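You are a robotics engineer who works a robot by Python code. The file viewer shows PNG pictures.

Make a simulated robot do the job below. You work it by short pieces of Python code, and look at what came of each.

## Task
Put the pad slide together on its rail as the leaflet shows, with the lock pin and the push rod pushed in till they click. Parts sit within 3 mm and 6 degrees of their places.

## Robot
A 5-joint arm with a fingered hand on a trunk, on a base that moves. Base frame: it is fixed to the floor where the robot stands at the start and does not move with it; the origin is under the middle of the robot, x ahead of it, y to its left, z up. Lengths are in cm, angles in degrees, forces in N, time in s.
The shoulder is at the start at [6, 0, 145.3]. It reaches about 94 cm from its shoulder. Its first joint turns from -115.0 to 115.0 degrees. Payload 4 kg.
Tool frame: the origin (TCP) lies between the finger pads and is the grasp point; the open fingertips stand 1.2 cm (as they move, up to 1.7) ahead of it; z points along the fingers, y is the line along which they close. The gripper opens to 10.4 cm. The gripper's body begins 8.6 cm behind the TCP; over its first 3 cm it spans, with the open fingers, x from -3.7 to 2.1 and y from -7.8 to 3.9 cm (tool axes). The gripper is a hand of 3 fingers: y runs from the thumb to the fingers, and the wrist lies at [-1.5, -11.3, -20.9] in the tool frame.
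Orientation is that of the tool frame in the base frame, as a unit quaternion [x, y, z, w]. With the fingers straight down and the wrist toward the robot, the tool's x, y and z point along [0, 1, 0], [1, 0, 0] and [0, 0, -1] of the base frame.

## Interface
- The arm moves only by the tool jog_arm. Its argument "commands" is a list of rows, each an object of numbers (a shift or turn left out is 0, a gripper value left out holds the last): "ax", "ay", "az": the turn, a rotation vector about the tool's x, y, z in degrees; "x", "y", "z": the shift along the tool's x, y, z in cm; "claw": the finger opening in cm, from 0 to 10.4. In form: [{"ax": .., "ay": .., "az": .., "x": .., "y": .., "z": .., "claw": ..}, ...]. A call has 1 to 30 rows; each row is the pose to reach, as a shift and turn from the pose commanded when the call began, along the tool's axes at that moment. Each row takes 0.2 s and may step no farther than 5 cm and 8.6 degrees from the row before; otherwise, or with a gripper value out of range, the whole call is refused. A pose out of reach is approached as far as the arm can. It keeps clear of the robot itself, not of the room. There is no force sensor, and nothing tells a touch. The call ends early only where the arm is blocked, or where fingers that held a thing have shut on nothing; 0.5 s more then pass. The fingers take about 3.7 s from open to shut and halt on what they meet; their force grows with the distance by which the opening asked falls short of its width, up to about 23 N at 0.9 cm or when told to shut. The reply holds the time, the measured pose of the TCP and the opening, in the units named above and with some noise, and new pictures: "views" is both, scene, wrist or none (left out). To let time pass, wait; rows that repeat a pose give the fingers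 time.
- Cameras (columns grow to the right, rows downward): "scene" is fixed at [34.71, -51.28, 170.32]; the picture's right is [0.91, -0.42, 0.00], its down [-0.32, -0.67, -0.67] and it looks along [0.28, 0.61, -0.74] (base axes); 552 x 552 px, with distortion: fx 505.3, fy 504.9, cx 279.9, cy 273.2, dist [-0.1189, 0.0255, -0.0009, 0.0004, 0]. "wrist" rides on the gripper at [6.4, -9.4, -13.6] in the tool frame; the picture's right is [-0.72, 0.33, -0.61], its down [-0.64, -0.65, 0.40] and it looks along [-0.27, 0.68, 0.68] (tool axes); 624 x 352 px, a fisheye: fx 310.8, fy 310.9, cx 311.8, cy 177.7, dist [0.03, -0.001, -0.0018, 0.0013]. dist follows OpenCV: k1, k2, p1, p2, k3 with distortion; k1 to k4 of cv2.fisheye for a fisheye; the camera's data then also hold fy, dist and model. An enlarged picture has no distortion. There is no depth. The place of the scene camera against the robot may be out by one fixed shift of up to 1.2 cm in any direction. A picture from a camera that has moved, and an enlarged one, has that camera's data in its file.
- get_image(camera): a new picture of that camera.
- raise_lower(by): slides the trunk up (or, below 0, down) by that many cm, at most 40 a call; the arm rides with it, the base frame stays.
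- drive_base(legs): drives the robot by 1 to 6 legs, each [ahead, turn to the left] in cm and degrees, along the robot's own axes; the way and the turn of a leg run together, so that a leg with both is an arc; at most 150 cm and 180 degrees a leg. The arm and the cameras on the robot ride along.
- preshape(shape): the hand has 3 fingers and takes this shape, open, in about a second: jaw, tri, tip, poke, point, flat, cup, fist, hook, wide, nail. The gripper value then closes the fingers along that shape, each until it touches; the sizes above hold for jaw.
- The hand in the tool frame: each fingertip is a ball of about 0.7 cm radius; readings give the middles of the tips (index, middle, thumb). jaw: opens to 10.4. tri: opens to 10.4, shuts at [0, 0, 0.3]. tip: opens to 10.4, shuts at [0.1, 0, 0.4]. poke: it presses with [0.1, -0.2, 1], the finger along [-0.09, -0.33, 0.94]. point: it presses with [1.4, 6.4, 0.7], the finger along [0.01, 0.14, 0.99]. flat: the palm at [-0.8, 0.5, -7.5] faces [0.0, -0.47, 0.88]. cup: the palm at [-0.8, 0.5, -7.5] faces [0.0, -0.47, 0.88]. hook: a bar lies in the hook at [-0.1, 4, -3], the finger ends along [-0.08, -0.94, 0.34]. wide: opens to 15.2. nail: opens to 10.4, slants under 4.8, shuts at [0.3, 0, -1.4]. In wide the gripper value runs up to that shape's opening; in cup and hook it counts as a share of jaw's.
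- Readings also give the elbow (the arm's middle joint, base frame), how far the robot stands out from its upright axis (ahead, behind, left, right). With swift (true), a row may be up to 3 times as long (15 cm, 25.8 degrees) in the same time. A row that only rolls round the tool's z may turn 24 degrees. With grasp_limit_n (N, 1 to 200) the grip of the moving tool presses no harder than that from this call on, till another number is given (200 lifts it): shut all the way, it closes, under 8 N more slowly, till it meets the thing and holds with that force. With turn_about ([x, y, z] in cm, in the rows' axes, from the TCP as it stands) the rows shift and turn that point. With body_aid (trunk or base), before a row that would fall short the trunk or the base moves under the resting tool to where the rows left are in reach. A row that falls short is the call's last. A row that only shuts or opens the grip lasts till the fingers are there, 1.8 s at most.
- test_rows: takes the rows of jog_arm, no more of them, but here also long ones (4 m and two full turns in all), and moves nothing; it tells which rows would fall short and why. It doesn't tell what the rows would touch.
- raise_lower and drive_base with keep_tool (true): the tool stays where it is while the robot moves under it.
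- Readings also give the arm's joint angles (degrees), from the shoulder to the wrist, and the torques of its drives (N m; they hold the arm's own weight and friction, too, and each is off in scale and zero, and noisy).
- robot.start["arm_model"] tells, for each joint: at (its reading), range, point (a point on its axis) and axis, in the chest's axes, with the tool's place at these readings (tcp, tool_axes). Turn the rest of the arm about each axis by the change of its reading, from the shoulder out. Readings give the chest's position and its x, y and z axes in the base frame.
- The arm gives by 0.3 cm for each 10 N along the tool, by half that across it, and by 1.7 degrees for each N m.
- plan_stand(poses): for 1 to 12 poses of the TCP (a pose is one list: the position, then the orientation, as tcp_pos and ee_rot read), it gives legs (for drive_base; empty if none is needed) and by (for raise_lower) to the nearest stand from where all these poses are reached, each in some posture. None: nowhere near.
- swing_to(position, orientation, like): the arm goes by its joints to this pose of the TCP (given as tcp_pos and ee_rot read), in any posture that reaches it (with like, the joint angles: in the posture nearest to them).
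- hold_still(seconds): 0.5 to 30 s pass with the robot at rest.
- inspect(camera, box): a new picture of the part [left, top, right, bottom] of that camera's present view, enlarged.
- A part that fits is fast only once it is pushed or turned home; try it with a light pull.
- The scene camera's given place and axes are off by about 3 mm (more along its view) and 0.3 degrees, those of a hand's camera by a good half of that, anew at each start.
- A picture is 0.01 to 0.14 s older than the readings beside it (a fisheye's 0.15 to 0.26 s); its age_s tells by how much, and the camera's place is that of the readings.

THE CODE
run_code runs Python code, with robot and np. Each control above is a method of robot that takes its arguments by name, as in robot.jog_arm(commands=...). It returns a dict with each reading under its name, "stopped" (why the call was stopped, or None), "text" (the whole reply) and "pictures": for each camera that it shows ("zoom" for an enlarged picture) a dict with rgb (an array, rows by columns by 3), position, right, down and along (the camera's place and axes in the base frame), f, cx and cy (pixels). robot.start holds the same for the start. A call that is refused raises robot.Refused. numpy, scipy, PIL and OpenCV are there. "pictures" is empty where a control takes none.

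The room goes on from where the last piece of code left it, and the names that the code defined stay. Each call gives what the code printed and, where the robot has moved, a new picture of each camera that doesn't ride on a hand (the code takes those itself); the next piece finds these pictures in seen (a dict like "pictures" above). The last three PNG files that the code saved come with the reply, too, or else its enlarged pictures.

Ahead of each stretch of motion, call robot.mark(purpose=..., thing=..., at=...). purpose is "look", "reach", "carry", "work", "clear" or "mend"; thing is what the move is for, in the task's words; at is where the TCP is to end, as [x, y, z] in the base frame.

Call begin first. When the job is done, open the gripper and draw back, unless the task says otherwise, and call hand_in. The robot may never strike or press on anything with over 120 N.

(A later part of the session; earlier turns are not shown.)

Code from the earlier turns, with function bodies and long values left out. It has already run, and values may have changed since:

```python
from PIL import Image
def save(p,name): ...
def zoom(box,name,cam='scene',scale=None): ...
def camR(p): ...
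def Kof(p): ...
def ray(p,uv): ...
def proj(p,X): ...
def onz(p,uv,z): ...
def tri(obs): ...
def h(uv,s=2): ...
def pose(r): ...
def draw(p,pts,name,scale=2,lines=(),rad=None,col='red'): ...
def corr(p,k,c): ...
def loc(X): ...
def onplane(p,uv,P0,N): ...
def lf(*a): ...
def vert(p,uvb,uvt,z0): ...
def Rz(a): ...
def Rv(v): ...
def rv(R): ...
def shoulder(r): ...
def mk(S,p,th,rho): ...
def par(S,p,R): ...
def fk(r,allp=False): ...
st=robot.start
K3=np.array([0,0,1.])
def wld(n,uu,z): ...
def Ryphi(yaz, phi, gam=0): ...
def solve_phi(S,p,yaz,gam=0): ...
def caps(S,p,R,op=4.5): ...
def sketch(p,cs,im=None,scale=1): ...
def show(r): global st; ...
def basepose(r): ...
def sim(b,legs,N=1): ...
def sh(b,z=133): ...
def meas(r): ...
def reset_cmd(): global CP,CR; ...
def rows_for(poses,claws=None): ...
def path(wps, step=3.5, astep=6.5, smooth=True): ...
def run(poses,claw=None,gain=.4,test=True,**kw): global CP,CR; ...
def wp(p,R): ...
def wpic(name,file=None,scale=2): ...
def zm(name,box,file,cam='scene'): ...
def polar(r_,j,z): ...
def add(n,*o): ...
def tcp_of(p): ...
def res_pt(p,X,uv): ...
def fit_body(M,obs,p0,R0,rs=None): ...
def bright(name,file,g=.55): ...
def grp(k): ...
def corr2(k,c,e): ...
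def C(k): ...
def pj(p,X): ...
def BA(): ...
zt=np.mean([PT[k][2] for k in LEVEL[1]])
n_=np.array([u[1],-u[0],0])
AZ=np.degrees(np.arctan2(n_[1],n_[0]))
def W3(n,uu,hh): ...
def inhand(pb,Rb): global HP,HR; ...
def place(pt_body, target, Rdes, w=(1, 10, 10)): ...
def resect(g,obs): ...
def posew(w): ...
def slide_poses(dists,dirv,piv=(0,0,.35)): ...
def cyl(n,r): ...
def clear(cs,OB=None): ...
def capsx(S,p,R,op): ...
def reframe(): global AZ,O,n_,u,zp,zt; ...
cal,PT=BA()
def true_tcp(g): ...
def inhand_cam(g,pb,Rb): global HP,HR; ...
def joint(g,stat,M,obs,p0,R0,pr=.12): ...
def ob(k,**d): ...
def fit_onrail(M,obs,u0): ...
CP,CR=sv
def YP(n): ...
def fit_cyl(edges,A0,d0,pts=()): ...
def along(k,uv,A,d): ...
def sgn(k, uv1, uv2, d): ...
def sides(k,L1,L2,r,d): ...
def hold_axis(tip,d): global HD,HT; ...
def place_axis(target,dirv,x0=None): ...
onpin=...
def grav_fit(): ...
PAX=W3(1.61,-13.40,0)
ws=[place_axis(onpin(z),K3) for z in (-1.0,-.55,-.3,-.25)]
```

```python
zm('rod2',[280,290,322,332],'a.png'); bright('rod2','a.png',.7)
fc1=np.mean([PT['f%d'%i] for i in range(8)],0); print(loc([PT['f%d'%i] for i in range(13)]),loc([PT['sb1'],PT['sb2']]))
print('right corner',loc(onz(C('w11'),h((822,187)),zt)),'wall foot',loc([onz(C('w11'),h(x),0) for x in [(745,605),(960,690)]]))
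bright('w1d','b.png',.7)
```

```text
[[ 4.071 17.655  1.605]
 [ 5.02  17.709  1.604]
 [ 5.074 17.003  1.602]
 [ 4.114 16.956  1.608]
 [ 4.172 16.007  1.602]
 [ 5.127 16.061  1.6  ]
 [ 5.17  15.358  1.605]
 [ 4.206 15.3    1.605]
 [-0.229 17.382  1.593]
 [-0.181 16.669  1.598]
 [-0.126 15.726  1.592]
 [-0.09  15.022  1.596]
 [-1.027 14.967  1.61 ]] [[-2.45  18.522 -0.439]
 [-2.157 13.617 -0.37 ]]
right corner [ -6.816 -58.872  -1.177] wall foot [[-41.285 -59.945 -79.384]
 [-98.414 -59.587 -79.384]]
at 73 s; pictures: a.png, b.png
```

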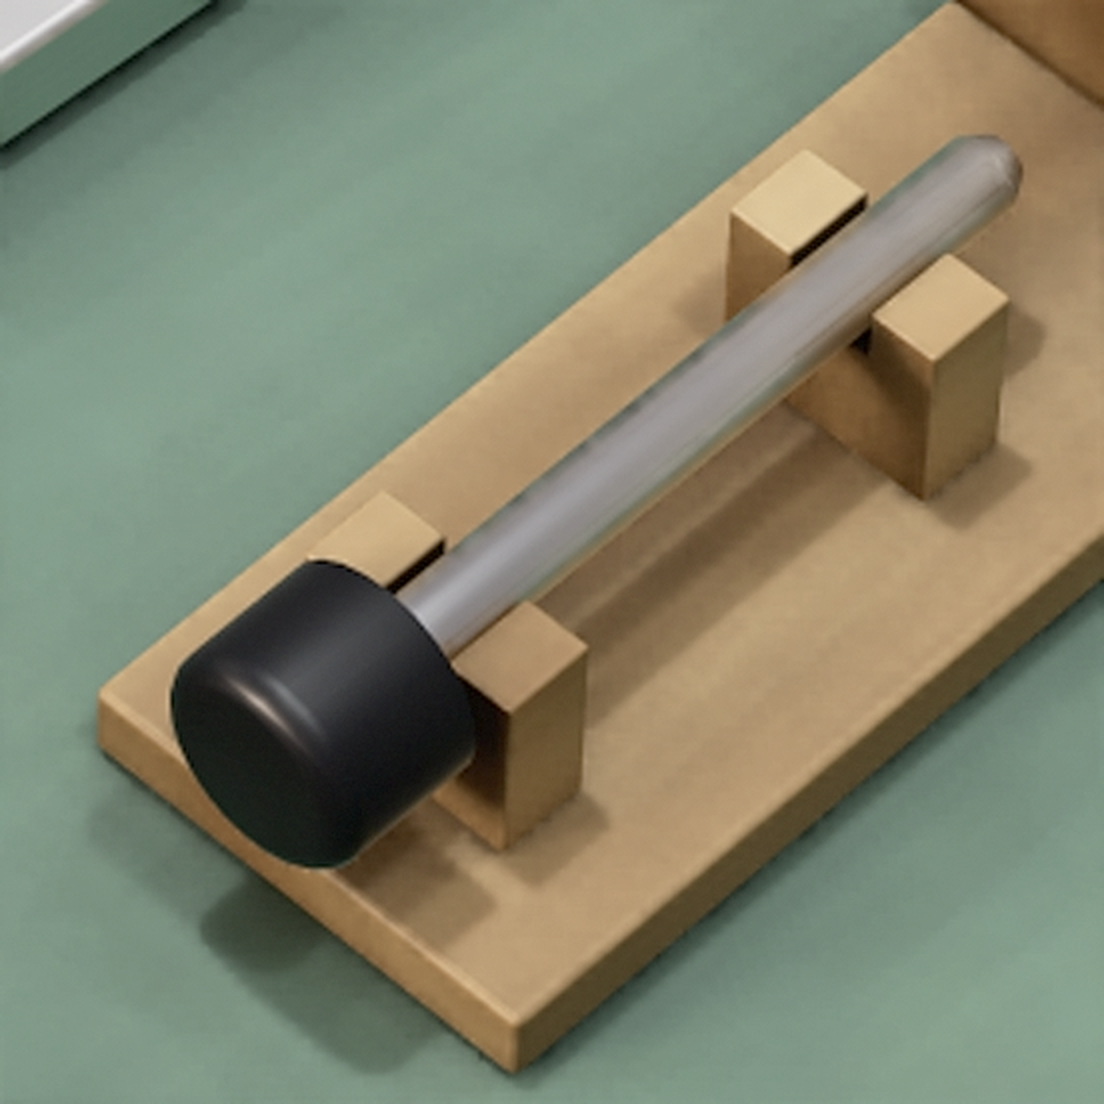

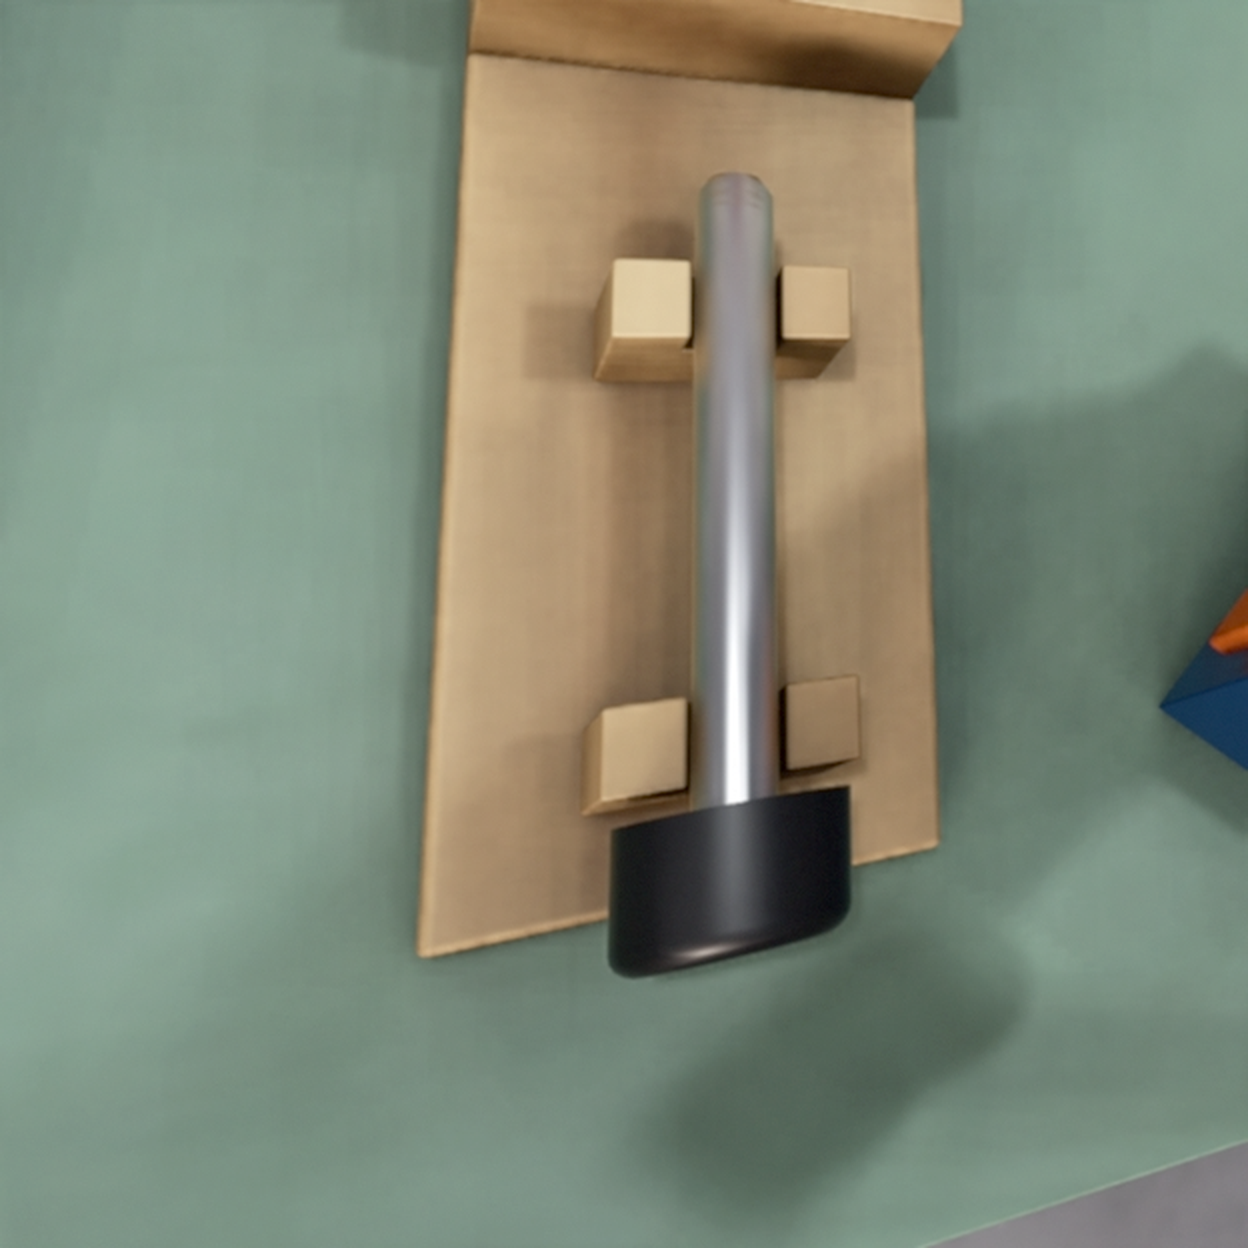

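```python
d0=Rz(3.4)@n_
ed=sides('rod2',[(394,594),(722,325),(948,143)],[(446,657),(790,395),(1010,207)],.4,d0)+sides('w1d',[(691,795),(694,400),(697,230)],[(779,785),(775,400),(774,230)],.4,d0)+sides('w1d',[(611,850)],[(851,820)],1.13,d0)
RA,RD=fit_cyl(ed,W3(2,16.4,1.4),d0); print(loc(RA),np.degrees(Rz(-AZ)@RD))
for nm,k,uv in [('tip','w1d',(735,180)),('tipsh','w1d',(735,199)),('front','w1d',(738,807)),('rear','w1d',(735,953))]: print(nm,loc(along(k,uv,RA,RD)))
RF=along('w1d',(738,807),RA,RD); RTIP=along('w1d',(735,180),RA,RD); print(np.linalg.norm(RTIP-RF))
S=shoulder(st); RAZ=np.degrees(np.arctan2(RD[1],RD[0]))
Fr=RF+RD*3.15; Rg=Ryphi(RAZ-90,4,34)
for _ in range(4): pg=Fr-Rg@[0,-.1,.42]; ph,Rg=solve_phi(S,pg,RAZ-90,34)
print(ph,loc(pg),np.round(par(S,pg,Rg),1),'tips',loc(pg+np.array([[.6,1.5,.4],[-1.1,1.5,.4],[0,-1.65,.3]])@Rg.T))
Image.fromarray(sketch(C('mid'),capsx(S,pg,Rg,1.7))).save('a.png')
```

```text
cyl res [-0.032  0.007  0.012  0.051 -0.054  0.014  0.014  0.018  0.002 -0.016 -0.006 -0.009 -0.009  0.007 -0.008] rscale 0.9575292640012968
[ 2.004 16.337  1.494] [57.184  3.521 -0.594]
tip [ 6.299 16.601  1.449]
tipsh [ 6.035 16.585  1.452]
front [-1.435 16.125  1.53 ]
rear [-2.977 16.03   1.546]
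7.749088991078275
3.464877870003758 [ 1.703 16.     1.789] [  4.1  44.3 -28.   -0.   46.9] tips [[ 2.389 15.     0.649]
 [ 0.692 14.953  0.564]
 [ 1.627 17.534  2.463]]
at 73 s; pictures: a.png
```

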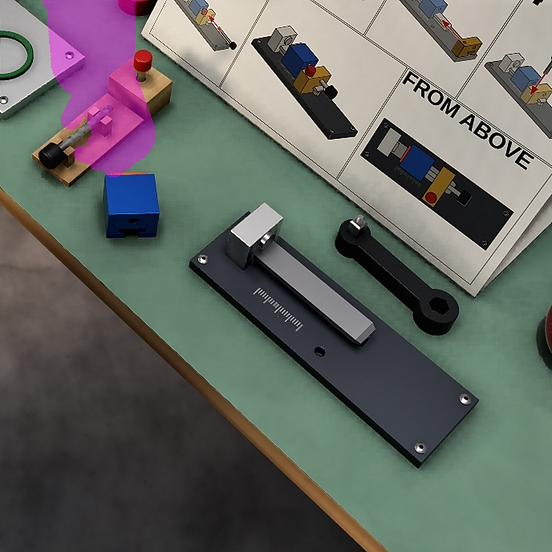

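```python
Fr=RF+RD*3.25
for _ in range(4): pg=Fr-Rg@[0,-.1,.42]; ph,Rg=solve_phi(S,pg,RAZ-90,34)
w0_=place_axis(onpin(-.55),K3); t=w0_[1:]
robot.mark(purpose='clear',thing='lock pin',at=(w0_[0]+[0,0,3]).tolist())
run([posew(w0_)]*2+[posew((w0_[0]+[0,0,z],*t)) for z in (.6,1.7,3)],claw=[None,2.9,2.9,2.9,2.9],gain=.6)
robot.mark(purpose='reach',thing='push rod',at=pg.tolist())
wg=wp(pg,Rg)
run(path([(CP+[0,0,4],t[0]-3,t[1]+3),(pg+[0,0,9],*wg[1:]),(pg+[0,0,3],*wg[1:])],step=3)+[(pg+[0,0,2.8],Rg)],claw=1.8)
wpic('w25','a.png');zm('w25a',[190,150,370,330],'c.png','wrist');zm('y25',[365,340,440,415],'b.png')
```

```text
t 74.8 stopped None | tcp [ 77.72 -19.3   87.22] loc [  1.982 -13.377   7.836] open 3.05
  par [ 39.45   0.28 -46.15   0.09  54.94] S [-27.508  39.69   54.126] head -28.94 fk-meas [0.054 0.017 0.17 ] [-0.079  0.001  0.026]
  tips [[0.63, 2.1, 0.36], [-1.12, 2.15, 0.44], [-0.02, -2.23, 0.39]] q [17.1, 72.5, 0.0, 88.7, 0.0, -20.7, 0.3] tq [-0.11, -18.87, -0.16, -2.79, 0.02, -0.69, -0.11]
  rows 5 err loc [ 0.034  0.111 -0.138] rot(tool) [0.048 0.087 0.139]
t 77.9 stopped None | tcp [69.28  8.79 84.16] loc [ 1.752 15.953  4.776] open 1.83
  par [  3.74  44.09 -28.08  -0.11  45.46] S [-27.514  39.671  54.136] head -28.94 fk-meas [-0.04   0.156  0.074] [ 0.137 -0.034 -0.079]
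  tips [[0.63, 1.63, 0.4], [-1.05, 1.57, 0.34], [-0.01, -1.68, 0.3]] q [-1.0, 67.3, 0.0, 111.3, 0.0, -2.3, 44.3] tq [-0.77, -15.11, -0.15, -0.29, -0.01, -0.18, -0.1]
  rows 14 err loc [-0.049 -0.005  0.18 ] rot(tool) [ 0.28  -0.227  0.19 ]
at 78 s; pictures: scene, a.png, c.png, b.png
```

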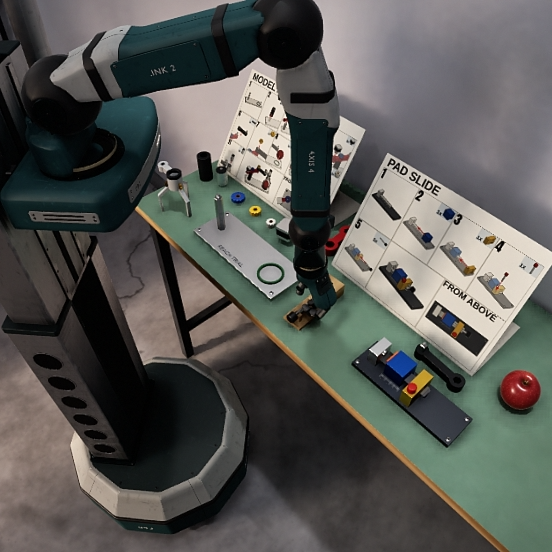

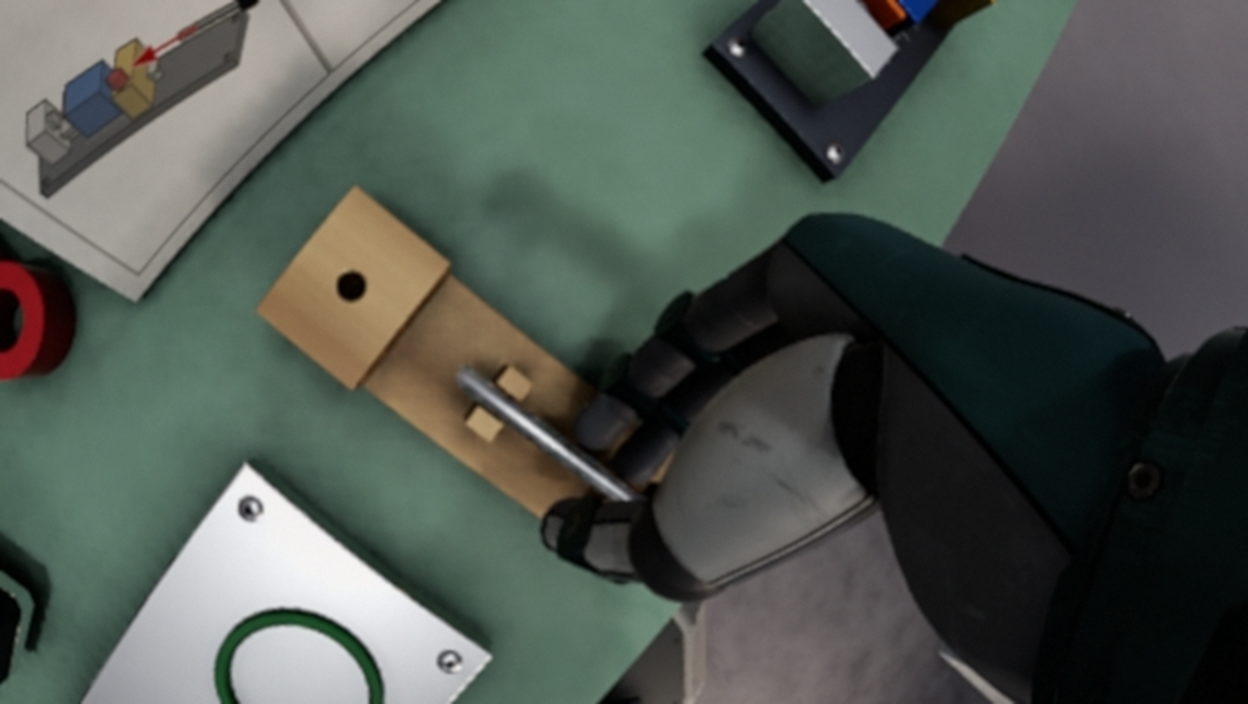

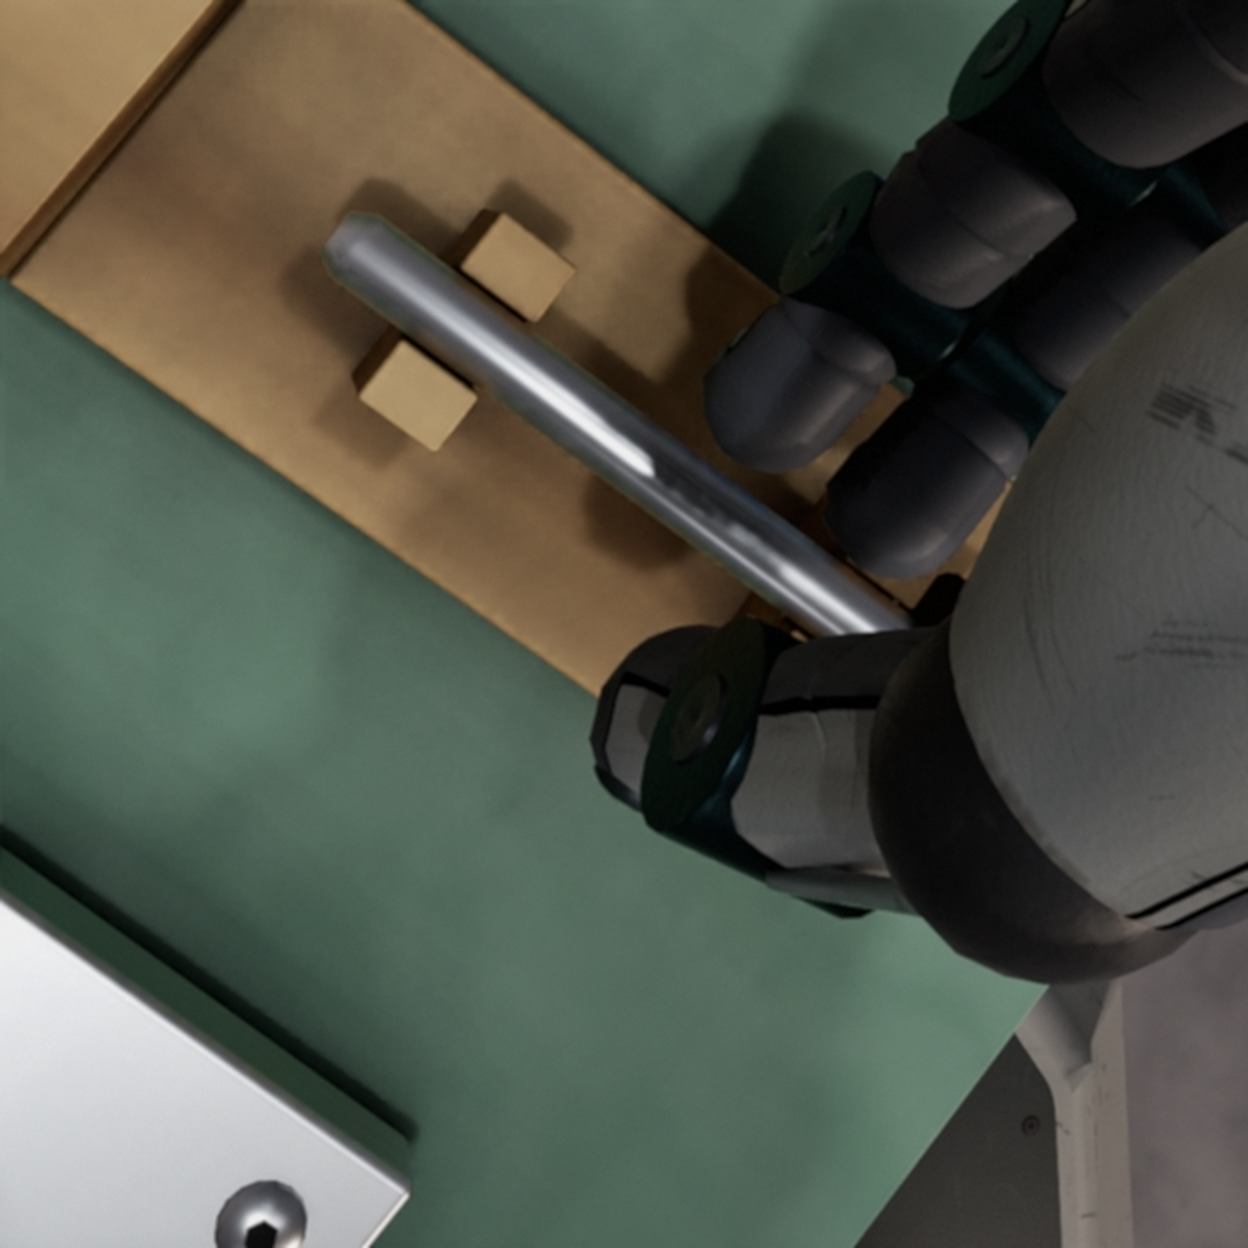

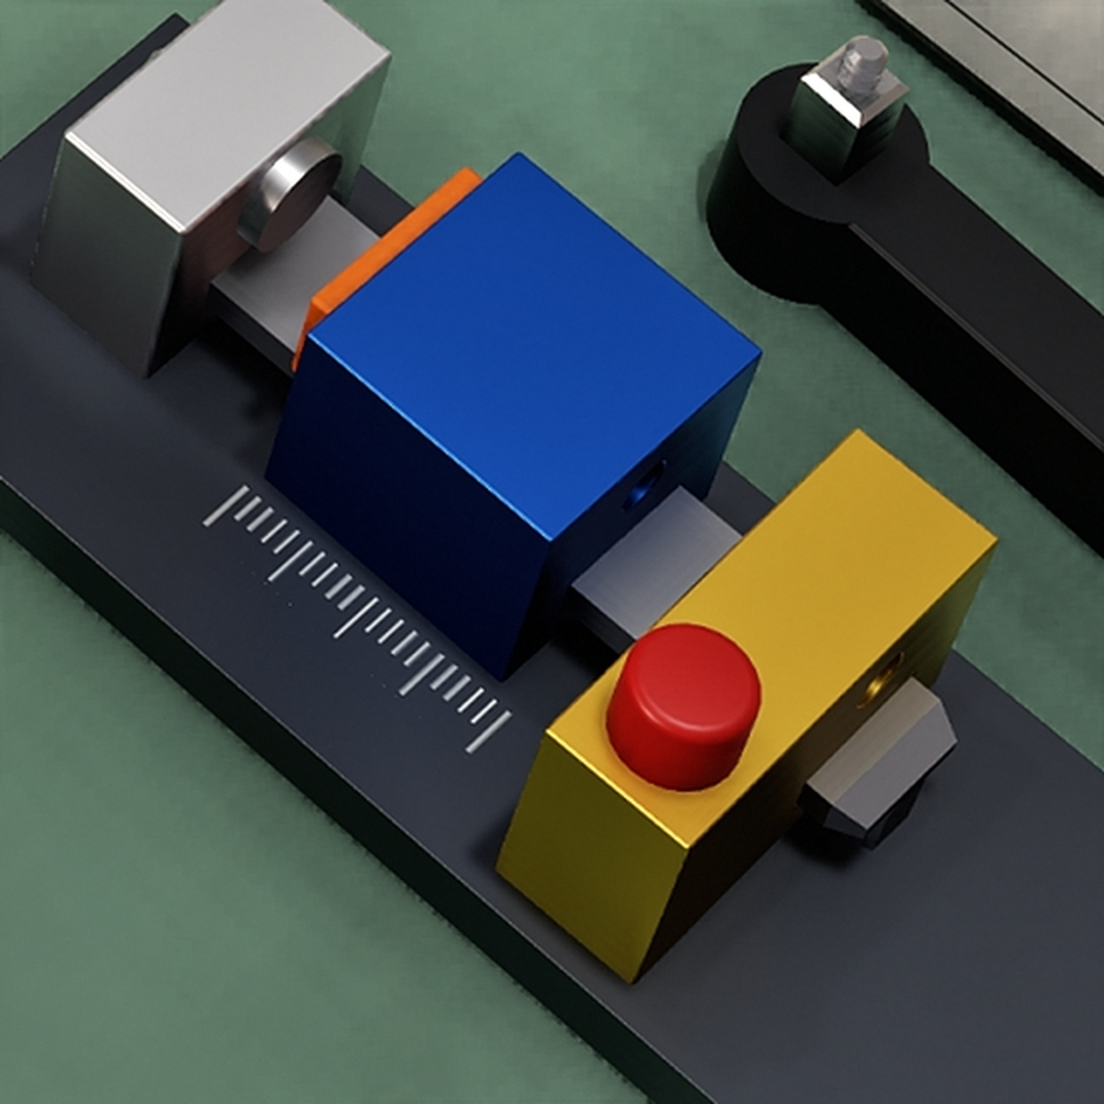

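```python
resect('w25',ob('w25a',f0=(436,451),f1=(359,395),f2=(403,338),f3=(477,395),f4=(534,323),f5=(459,265),f6=(503,212),f7=(576,270))+ob('w25',wb1=(353,389),wb2=(451,264),wb3=(357,185),scr1=(836,153),scr2=(738,47),op=(0,0))[:-1])
Pt,Rt=true_tcp('w25'); print(loc(Pt),loc(CP),rv(Rt@CR.T))
zm('hand25',[275,265,355,345],'b.png'); tp=np.array(st['fingertips']); draw(C('hand25'),Pt+tp@Rt.T,'b.png',rad=.7); draw(C('w25a'),Pt+tp@Rt.T,'c.png',rad=.7,lines=[[RF,RTIP]])
print(loc(Pt+tp@Rt.T))
```

```text
resect [-0.108  0.188  0.205 -0.237 -0.014  0.223] 0.026543058153725936
[ 1.546 16.252  4.938] [ 1.783 16.005  4.66 ] [-0.188  0.137  0.269]
[[ 2.267 15.148  3.724]
 [ 0.585 15.11   3.732]
 [ 1.455 17.811  5.629]]
at 78 s; pictures: b.png, c.png
```

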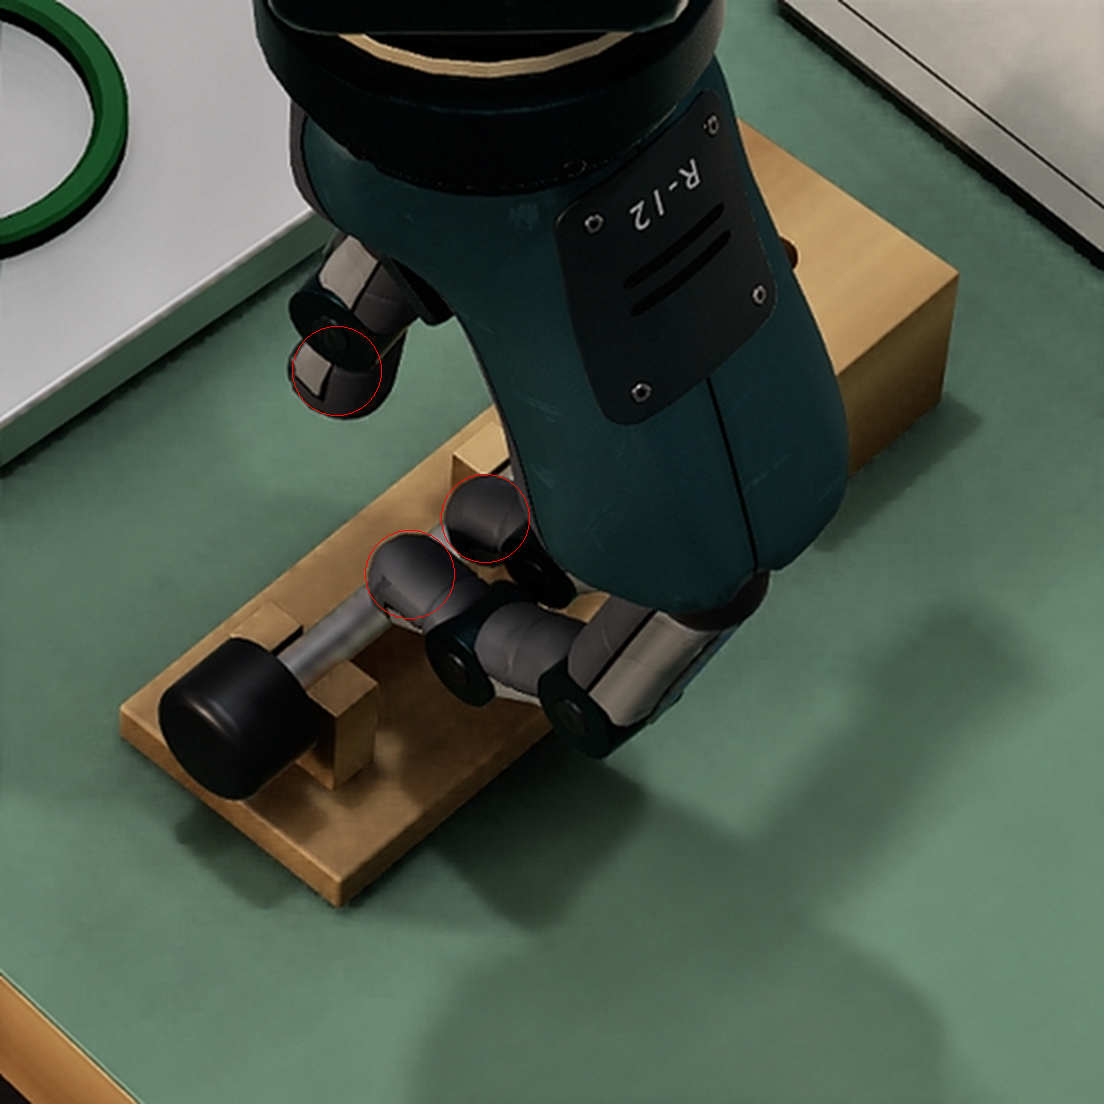

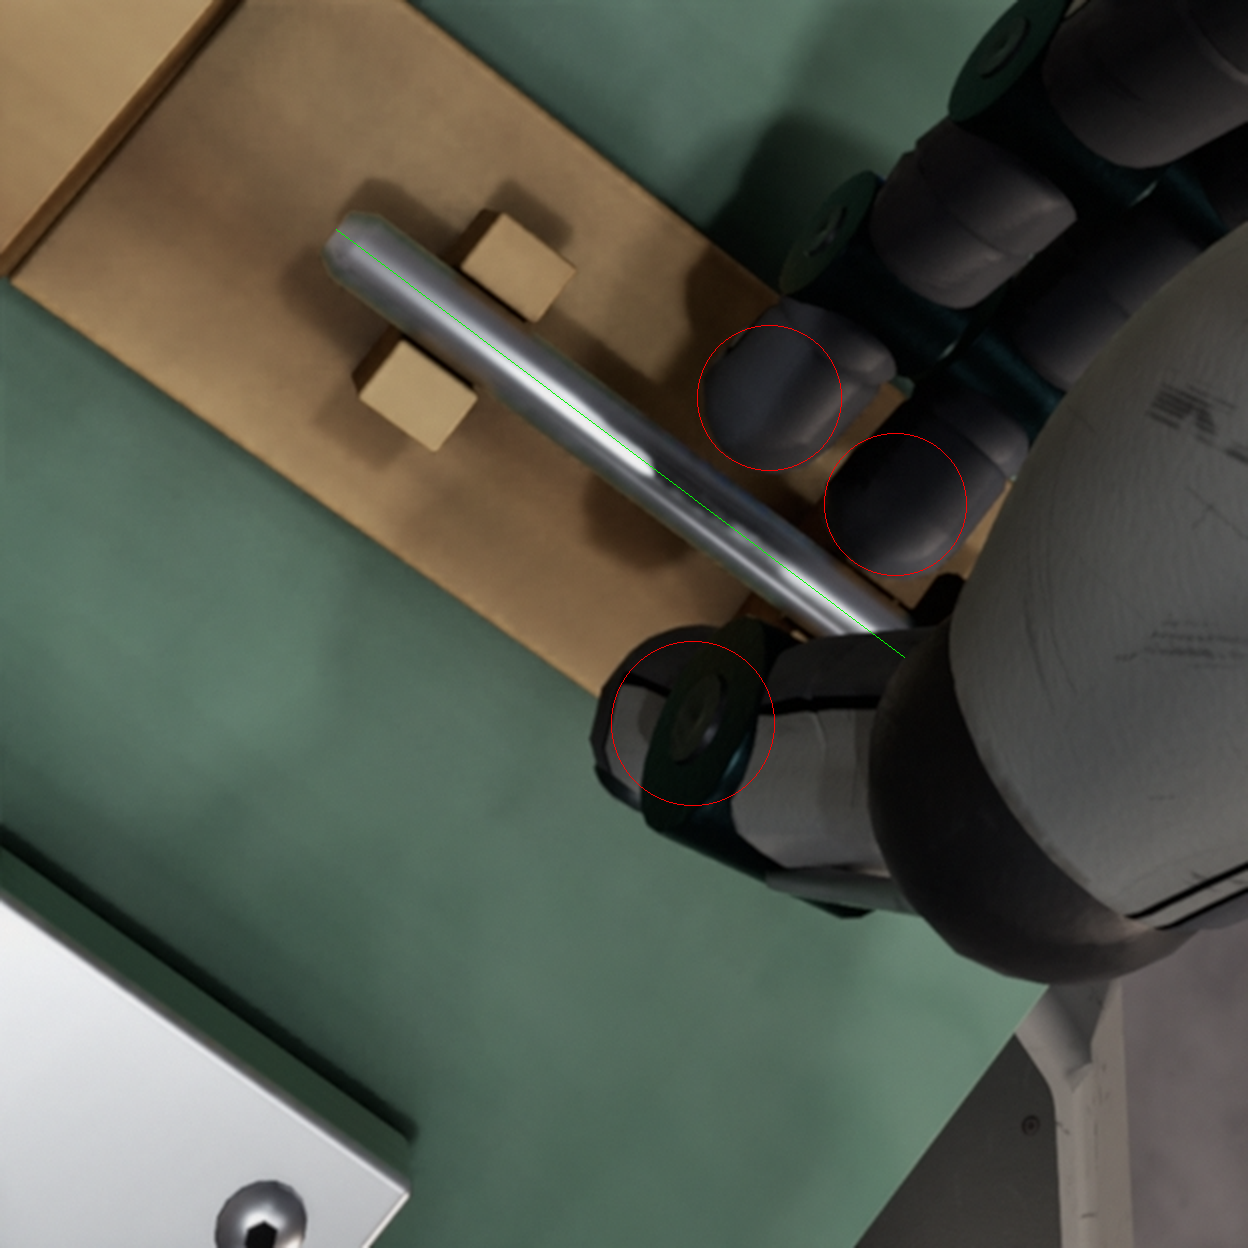

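```python
pg2=pg+(CP-Pt)+[0,0,.07]; ph,Rg=solve_phi(shoulder(st),pg2,RAZ-90,34); wg=wp(pg2,Rg)
robot.mark(purpose='reach',thing='push rod',at=pg2.tolist())
ps=path([(pg2+[0,0,2],*wg[1:]),wg],step=1.1)
run(ps+[ps[-1]],claw=[None]*len(ps)+[0],grasp_limit_n=12)
wpic('w26');zm('w26a',[190,150,370,330],'c.png','wrist');zm('hand26',[275,275,340,340],'b.png')
```

```text
t 80.5 stopped None | tcp [69.62  8.65 81.25] loc [ 2.039 15.723  1.866] open 0.29
  par [  4.34  44.02 -28.05  -0.07  47.28] S [-27.52   39.684  54.136] head -28.94 fk-meas [0.018 0.088 0.033] [ 0.097 -0.008 -0.068]
  tips [[0.65, 0.62, 0.34], [-1.16, 0.7, 0.46], [-0.06, -0.85, 0.29]] q [-1.0, 72.3, 0.0, 107.1, 0.0, -3.7, 44.2] tq [-0.59, -14.77, 0.02, -0.35, 0.07, -0.11, -0.19]
  rows 5 err loc [ 0.011 -0.012  0.267] rot(tool) [-0.151  0.071 -0.148]
at 80 s; pictures: scene, c.png, b.png
```

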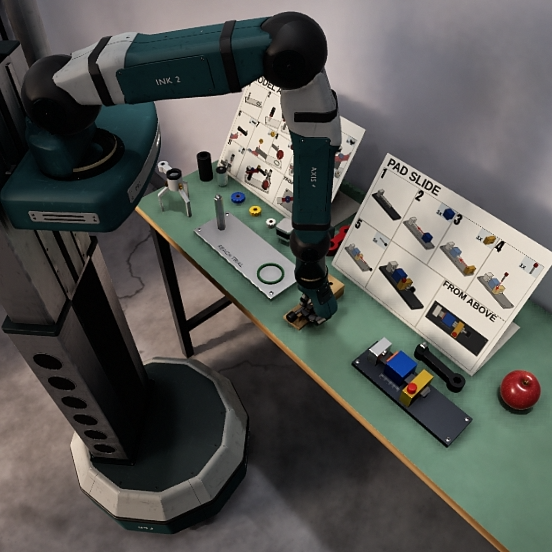

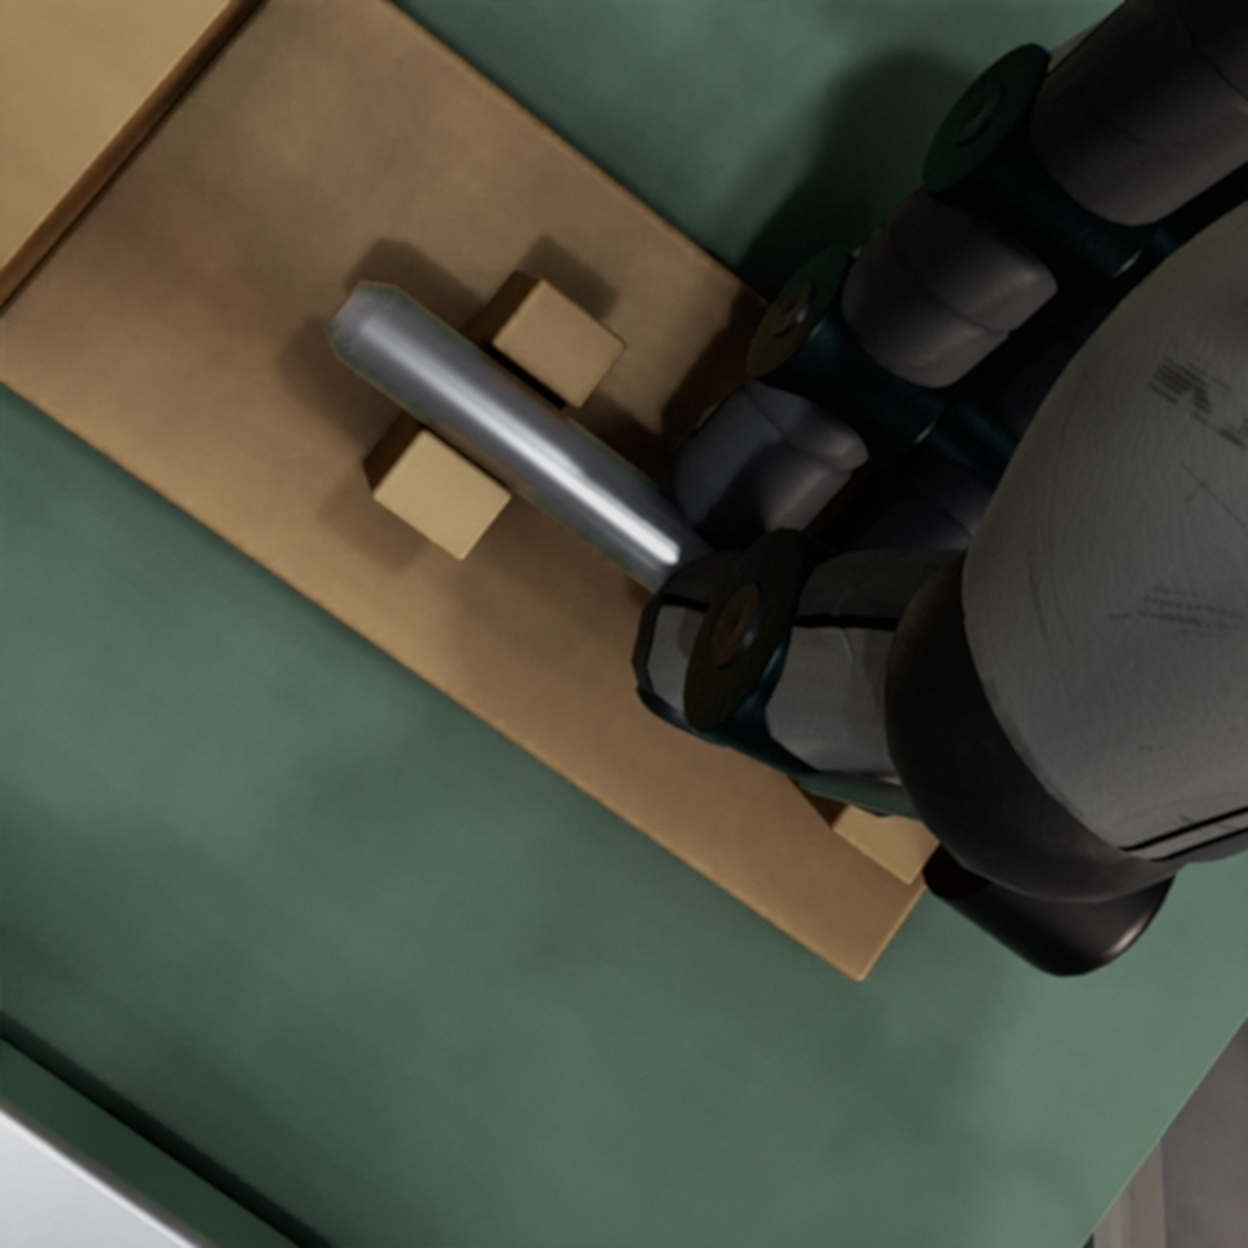

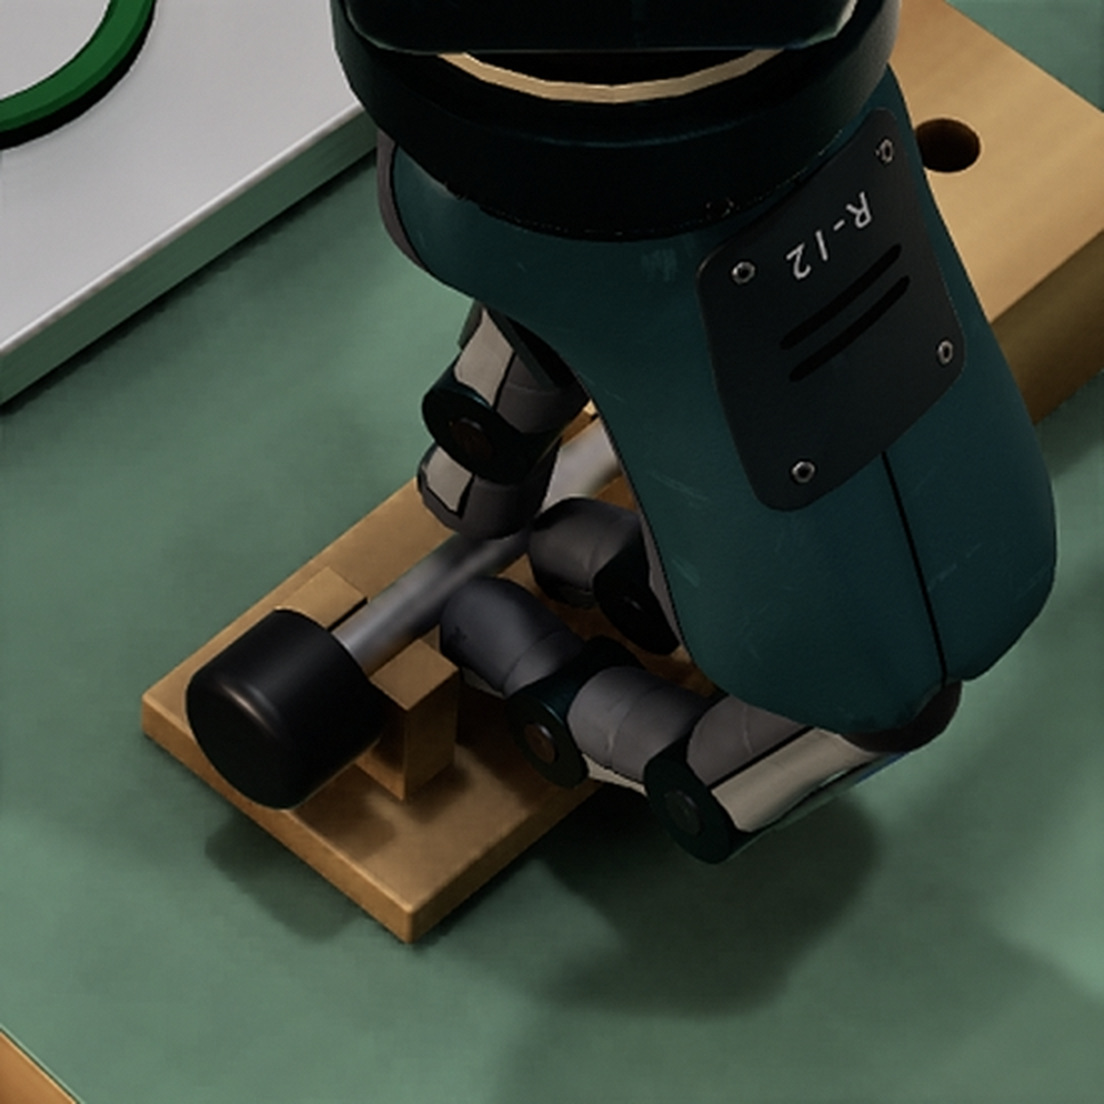

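```python
resect('w26',ob('w26a',f0=(461,560),f1=(373,498),f2=(423,428),f3=(512,496),f4=(578,409),f5=(491,342),f6=(541,279),f7=(626,346),sb1=(862,982)))
Pt,Rt=true_tcp('w26'); print(loc(Pt),loc(CP),rv(Rt@CR.T))
ed=sides('hand26',[(331,630),(455,534)],[(363,672),(438,619)],.385,d0)+sides('w26a',[(345,363),(645,587)],[(395,286),(668,499)],.385,d0)
A,d=fit_cyl(ed,RA,RD); print(loc(A),np.degrees(Rz(-AZ)@d),'in tool',Rt.T@(A-Pt),Rt.T@d)
tp=np.array(st['fingertips']); print([np.linalg.norm(np.cross(Pt+Rt@t-A,d)) for t in tp])
draw(C('hand26'),Pt+tp@Rt.T,'b.png',rad=.7,lines=[[A-3*d,A+4*d]]); draw(C('w26a'),Pt+tp@Rt.T,'c.png',rad=.7,lines=[[A-3*d,A+4*d]])
```

```text
resect [-0.024 -0.094 -0.032 -0.072 -0.033  0.079] 0.016357982587801027
[ 1.883 15.838  1.815] [ 2.045 15.754  1.686] [-0.175 -0.093  0.217]
cyl res [-0.024 -0.001  0.033 -0.009  0.023  0.001 -0.02  -0.002 -0.008] rscale 0.9608299397004634
[ 1.999 16.419  1.498] [57.184  2.796 -2.23 ] in tool [ 0.118 -0.299  0.59 ] [0.996 0.037 0.084]
[np.float64(0.9466056074442256), np.float64(1.0455033228781623), np.float64(0.612825579757563)]
at 80 s; pictures: b.png, c.png
```

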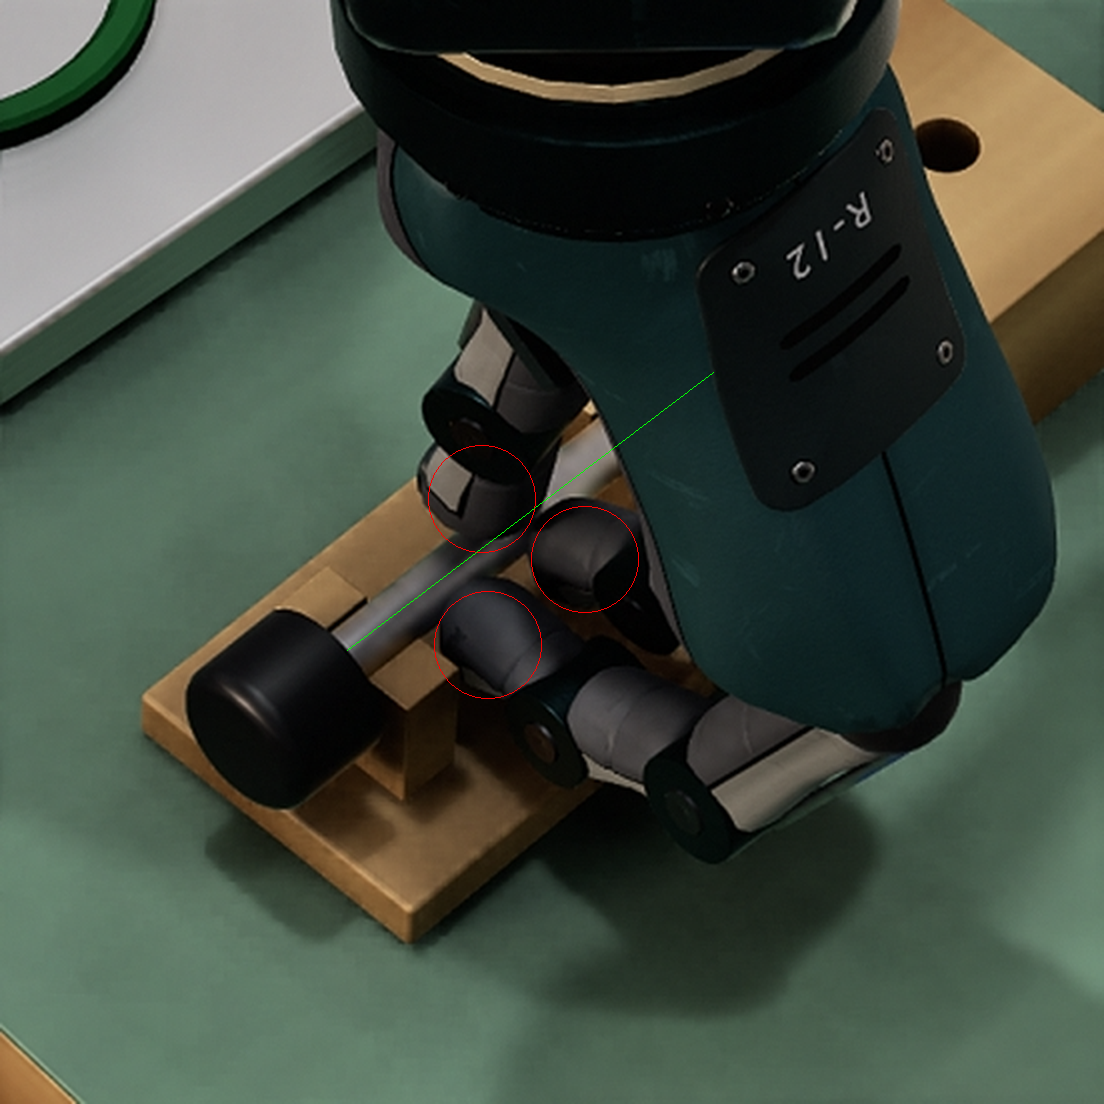

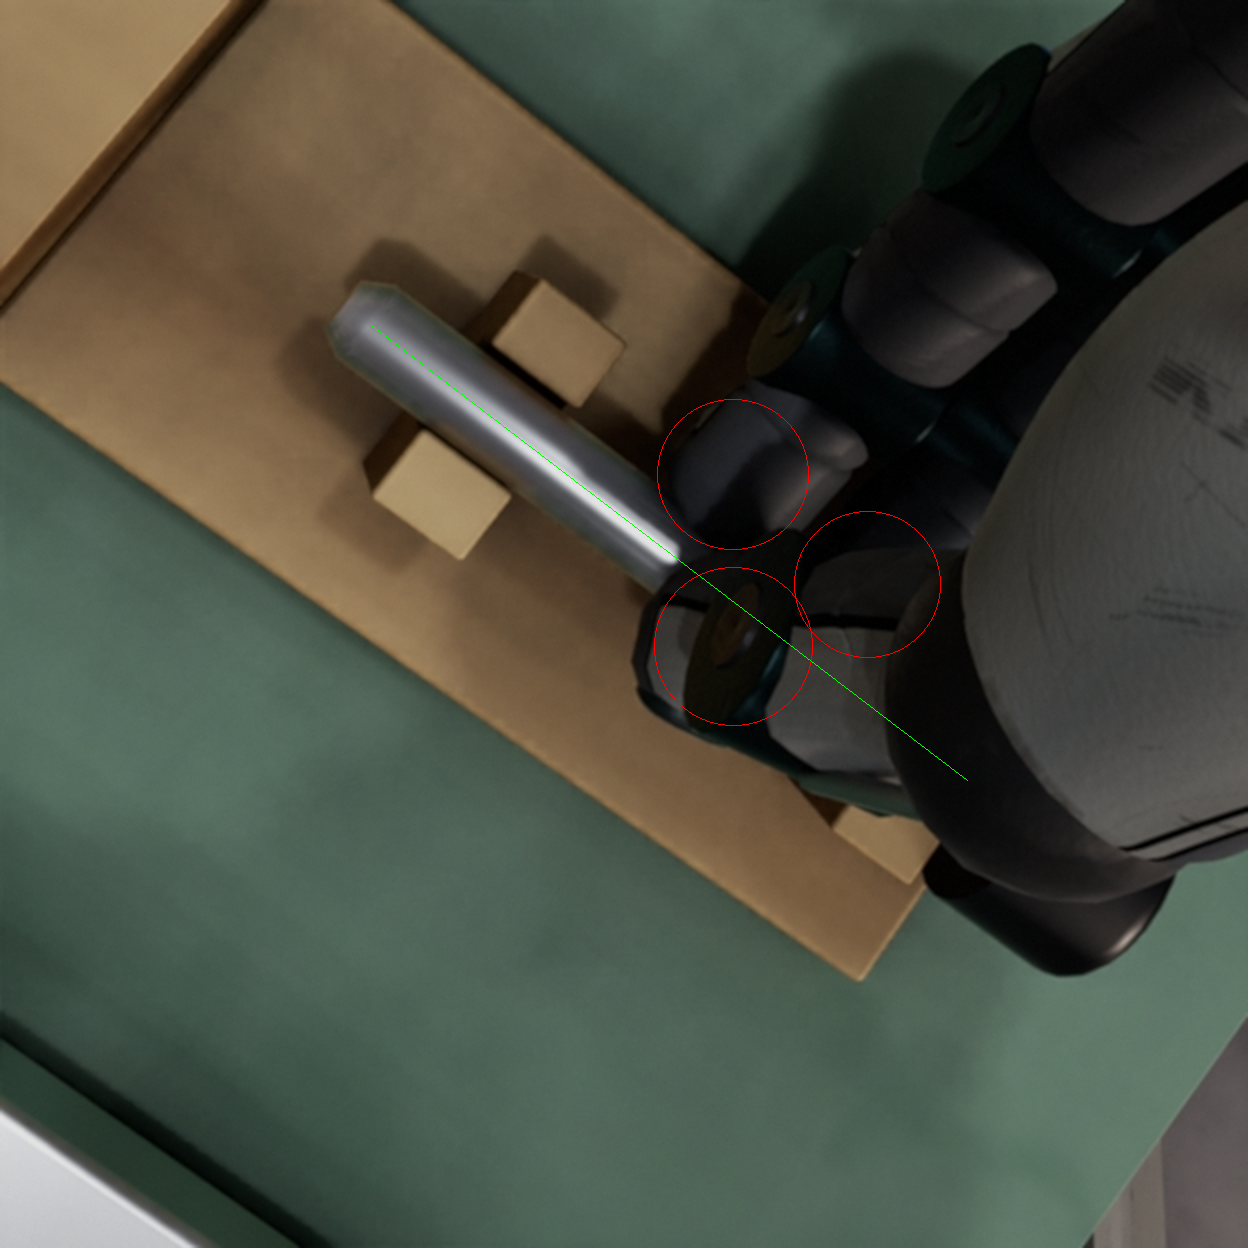

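```python
t=par(shoulder(st),CP,CR)[:2]; p0=CP.copy()
robot.mark(purpose='carry',thing='push rod',at=W3(5,-20,3.2).tolist())
run([posew((p0+[0,0,z],*t)) for z in (.4,1.0,1.6,2.0)])
wpic('w27');zm('w27a',[190,150,370,330],'c.png','wrist');zm('hand27',[275,270,340,335],'b.png')
```

```text
t 81.9 stopped stopped in row 4: the held thing left the tool; the commanded pose is now the measured one | tcp [69.71  8.61 83.16] loc [ 2.114 15.66   3.776] open 0.0
  par [  4.32  44.15 -28.03  -0.09  46.21] S [-27.504  39.668  54.135] head -28.94 fk-meas [-0.109  0.145  0.021] [ 0.099 -0.035  0.04 ]
  tips [[0.61, 0.46, 0.43], [-1.06, 0.32, 0.45], [0.0, -0.6, 0.29]] q [-1.0, 69.1, 0.0, 109.7, 0.0, -3.1, 44.2] tq [-0.6, -15.65, 0.15, -0.55, 0.04, -0.07, -0.13]
  rows 4 err loc [ 0.05  -0.043  0.066] rot(tool) [-0.08   0.065 -0.042]
time: 81.9
tcp_pos: [69.71, 8.61, 83.16]
ee_rot: [0.943, 0.156, -0.021, -0.291]
opening: 0.0
shape: jaw
fingertips: [[0.61, 0.46, 0.43], [-1.06, 0.32, 0.45], [0.0, -0.6, 0.29]]
joint angles: [-1.0, 69.1, 0.0, 109.7, 0.0, -3.1, 44.2]
joint torques: [-0.6, -15.65, 0.15, -0.55, 0.04, -0.07, -0.13]
elbow: [63.74, 7.94, 141.97]
joints allow a turn about the tool's z of: [0.0, 0.0]
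trunk travel left (down, up): [-84.7, 14.3]
robot x, y, heading: [29.44, 26.2, -28.9]
stands out: [50.8, 28.6, 32.6, 32.6]
chest position: [29.3, 26.26, 133.52]
chest axes: [[0.8751, -0.4839, -0.0001], [0.4839, 0.8751, -0.0001], [0.0001, 0.0, 1.0]]
stopped in row 4: the held thing left the tool; the commanded pose is now the measured one
at 82 s; pictures: scene, c.png, b.png
```

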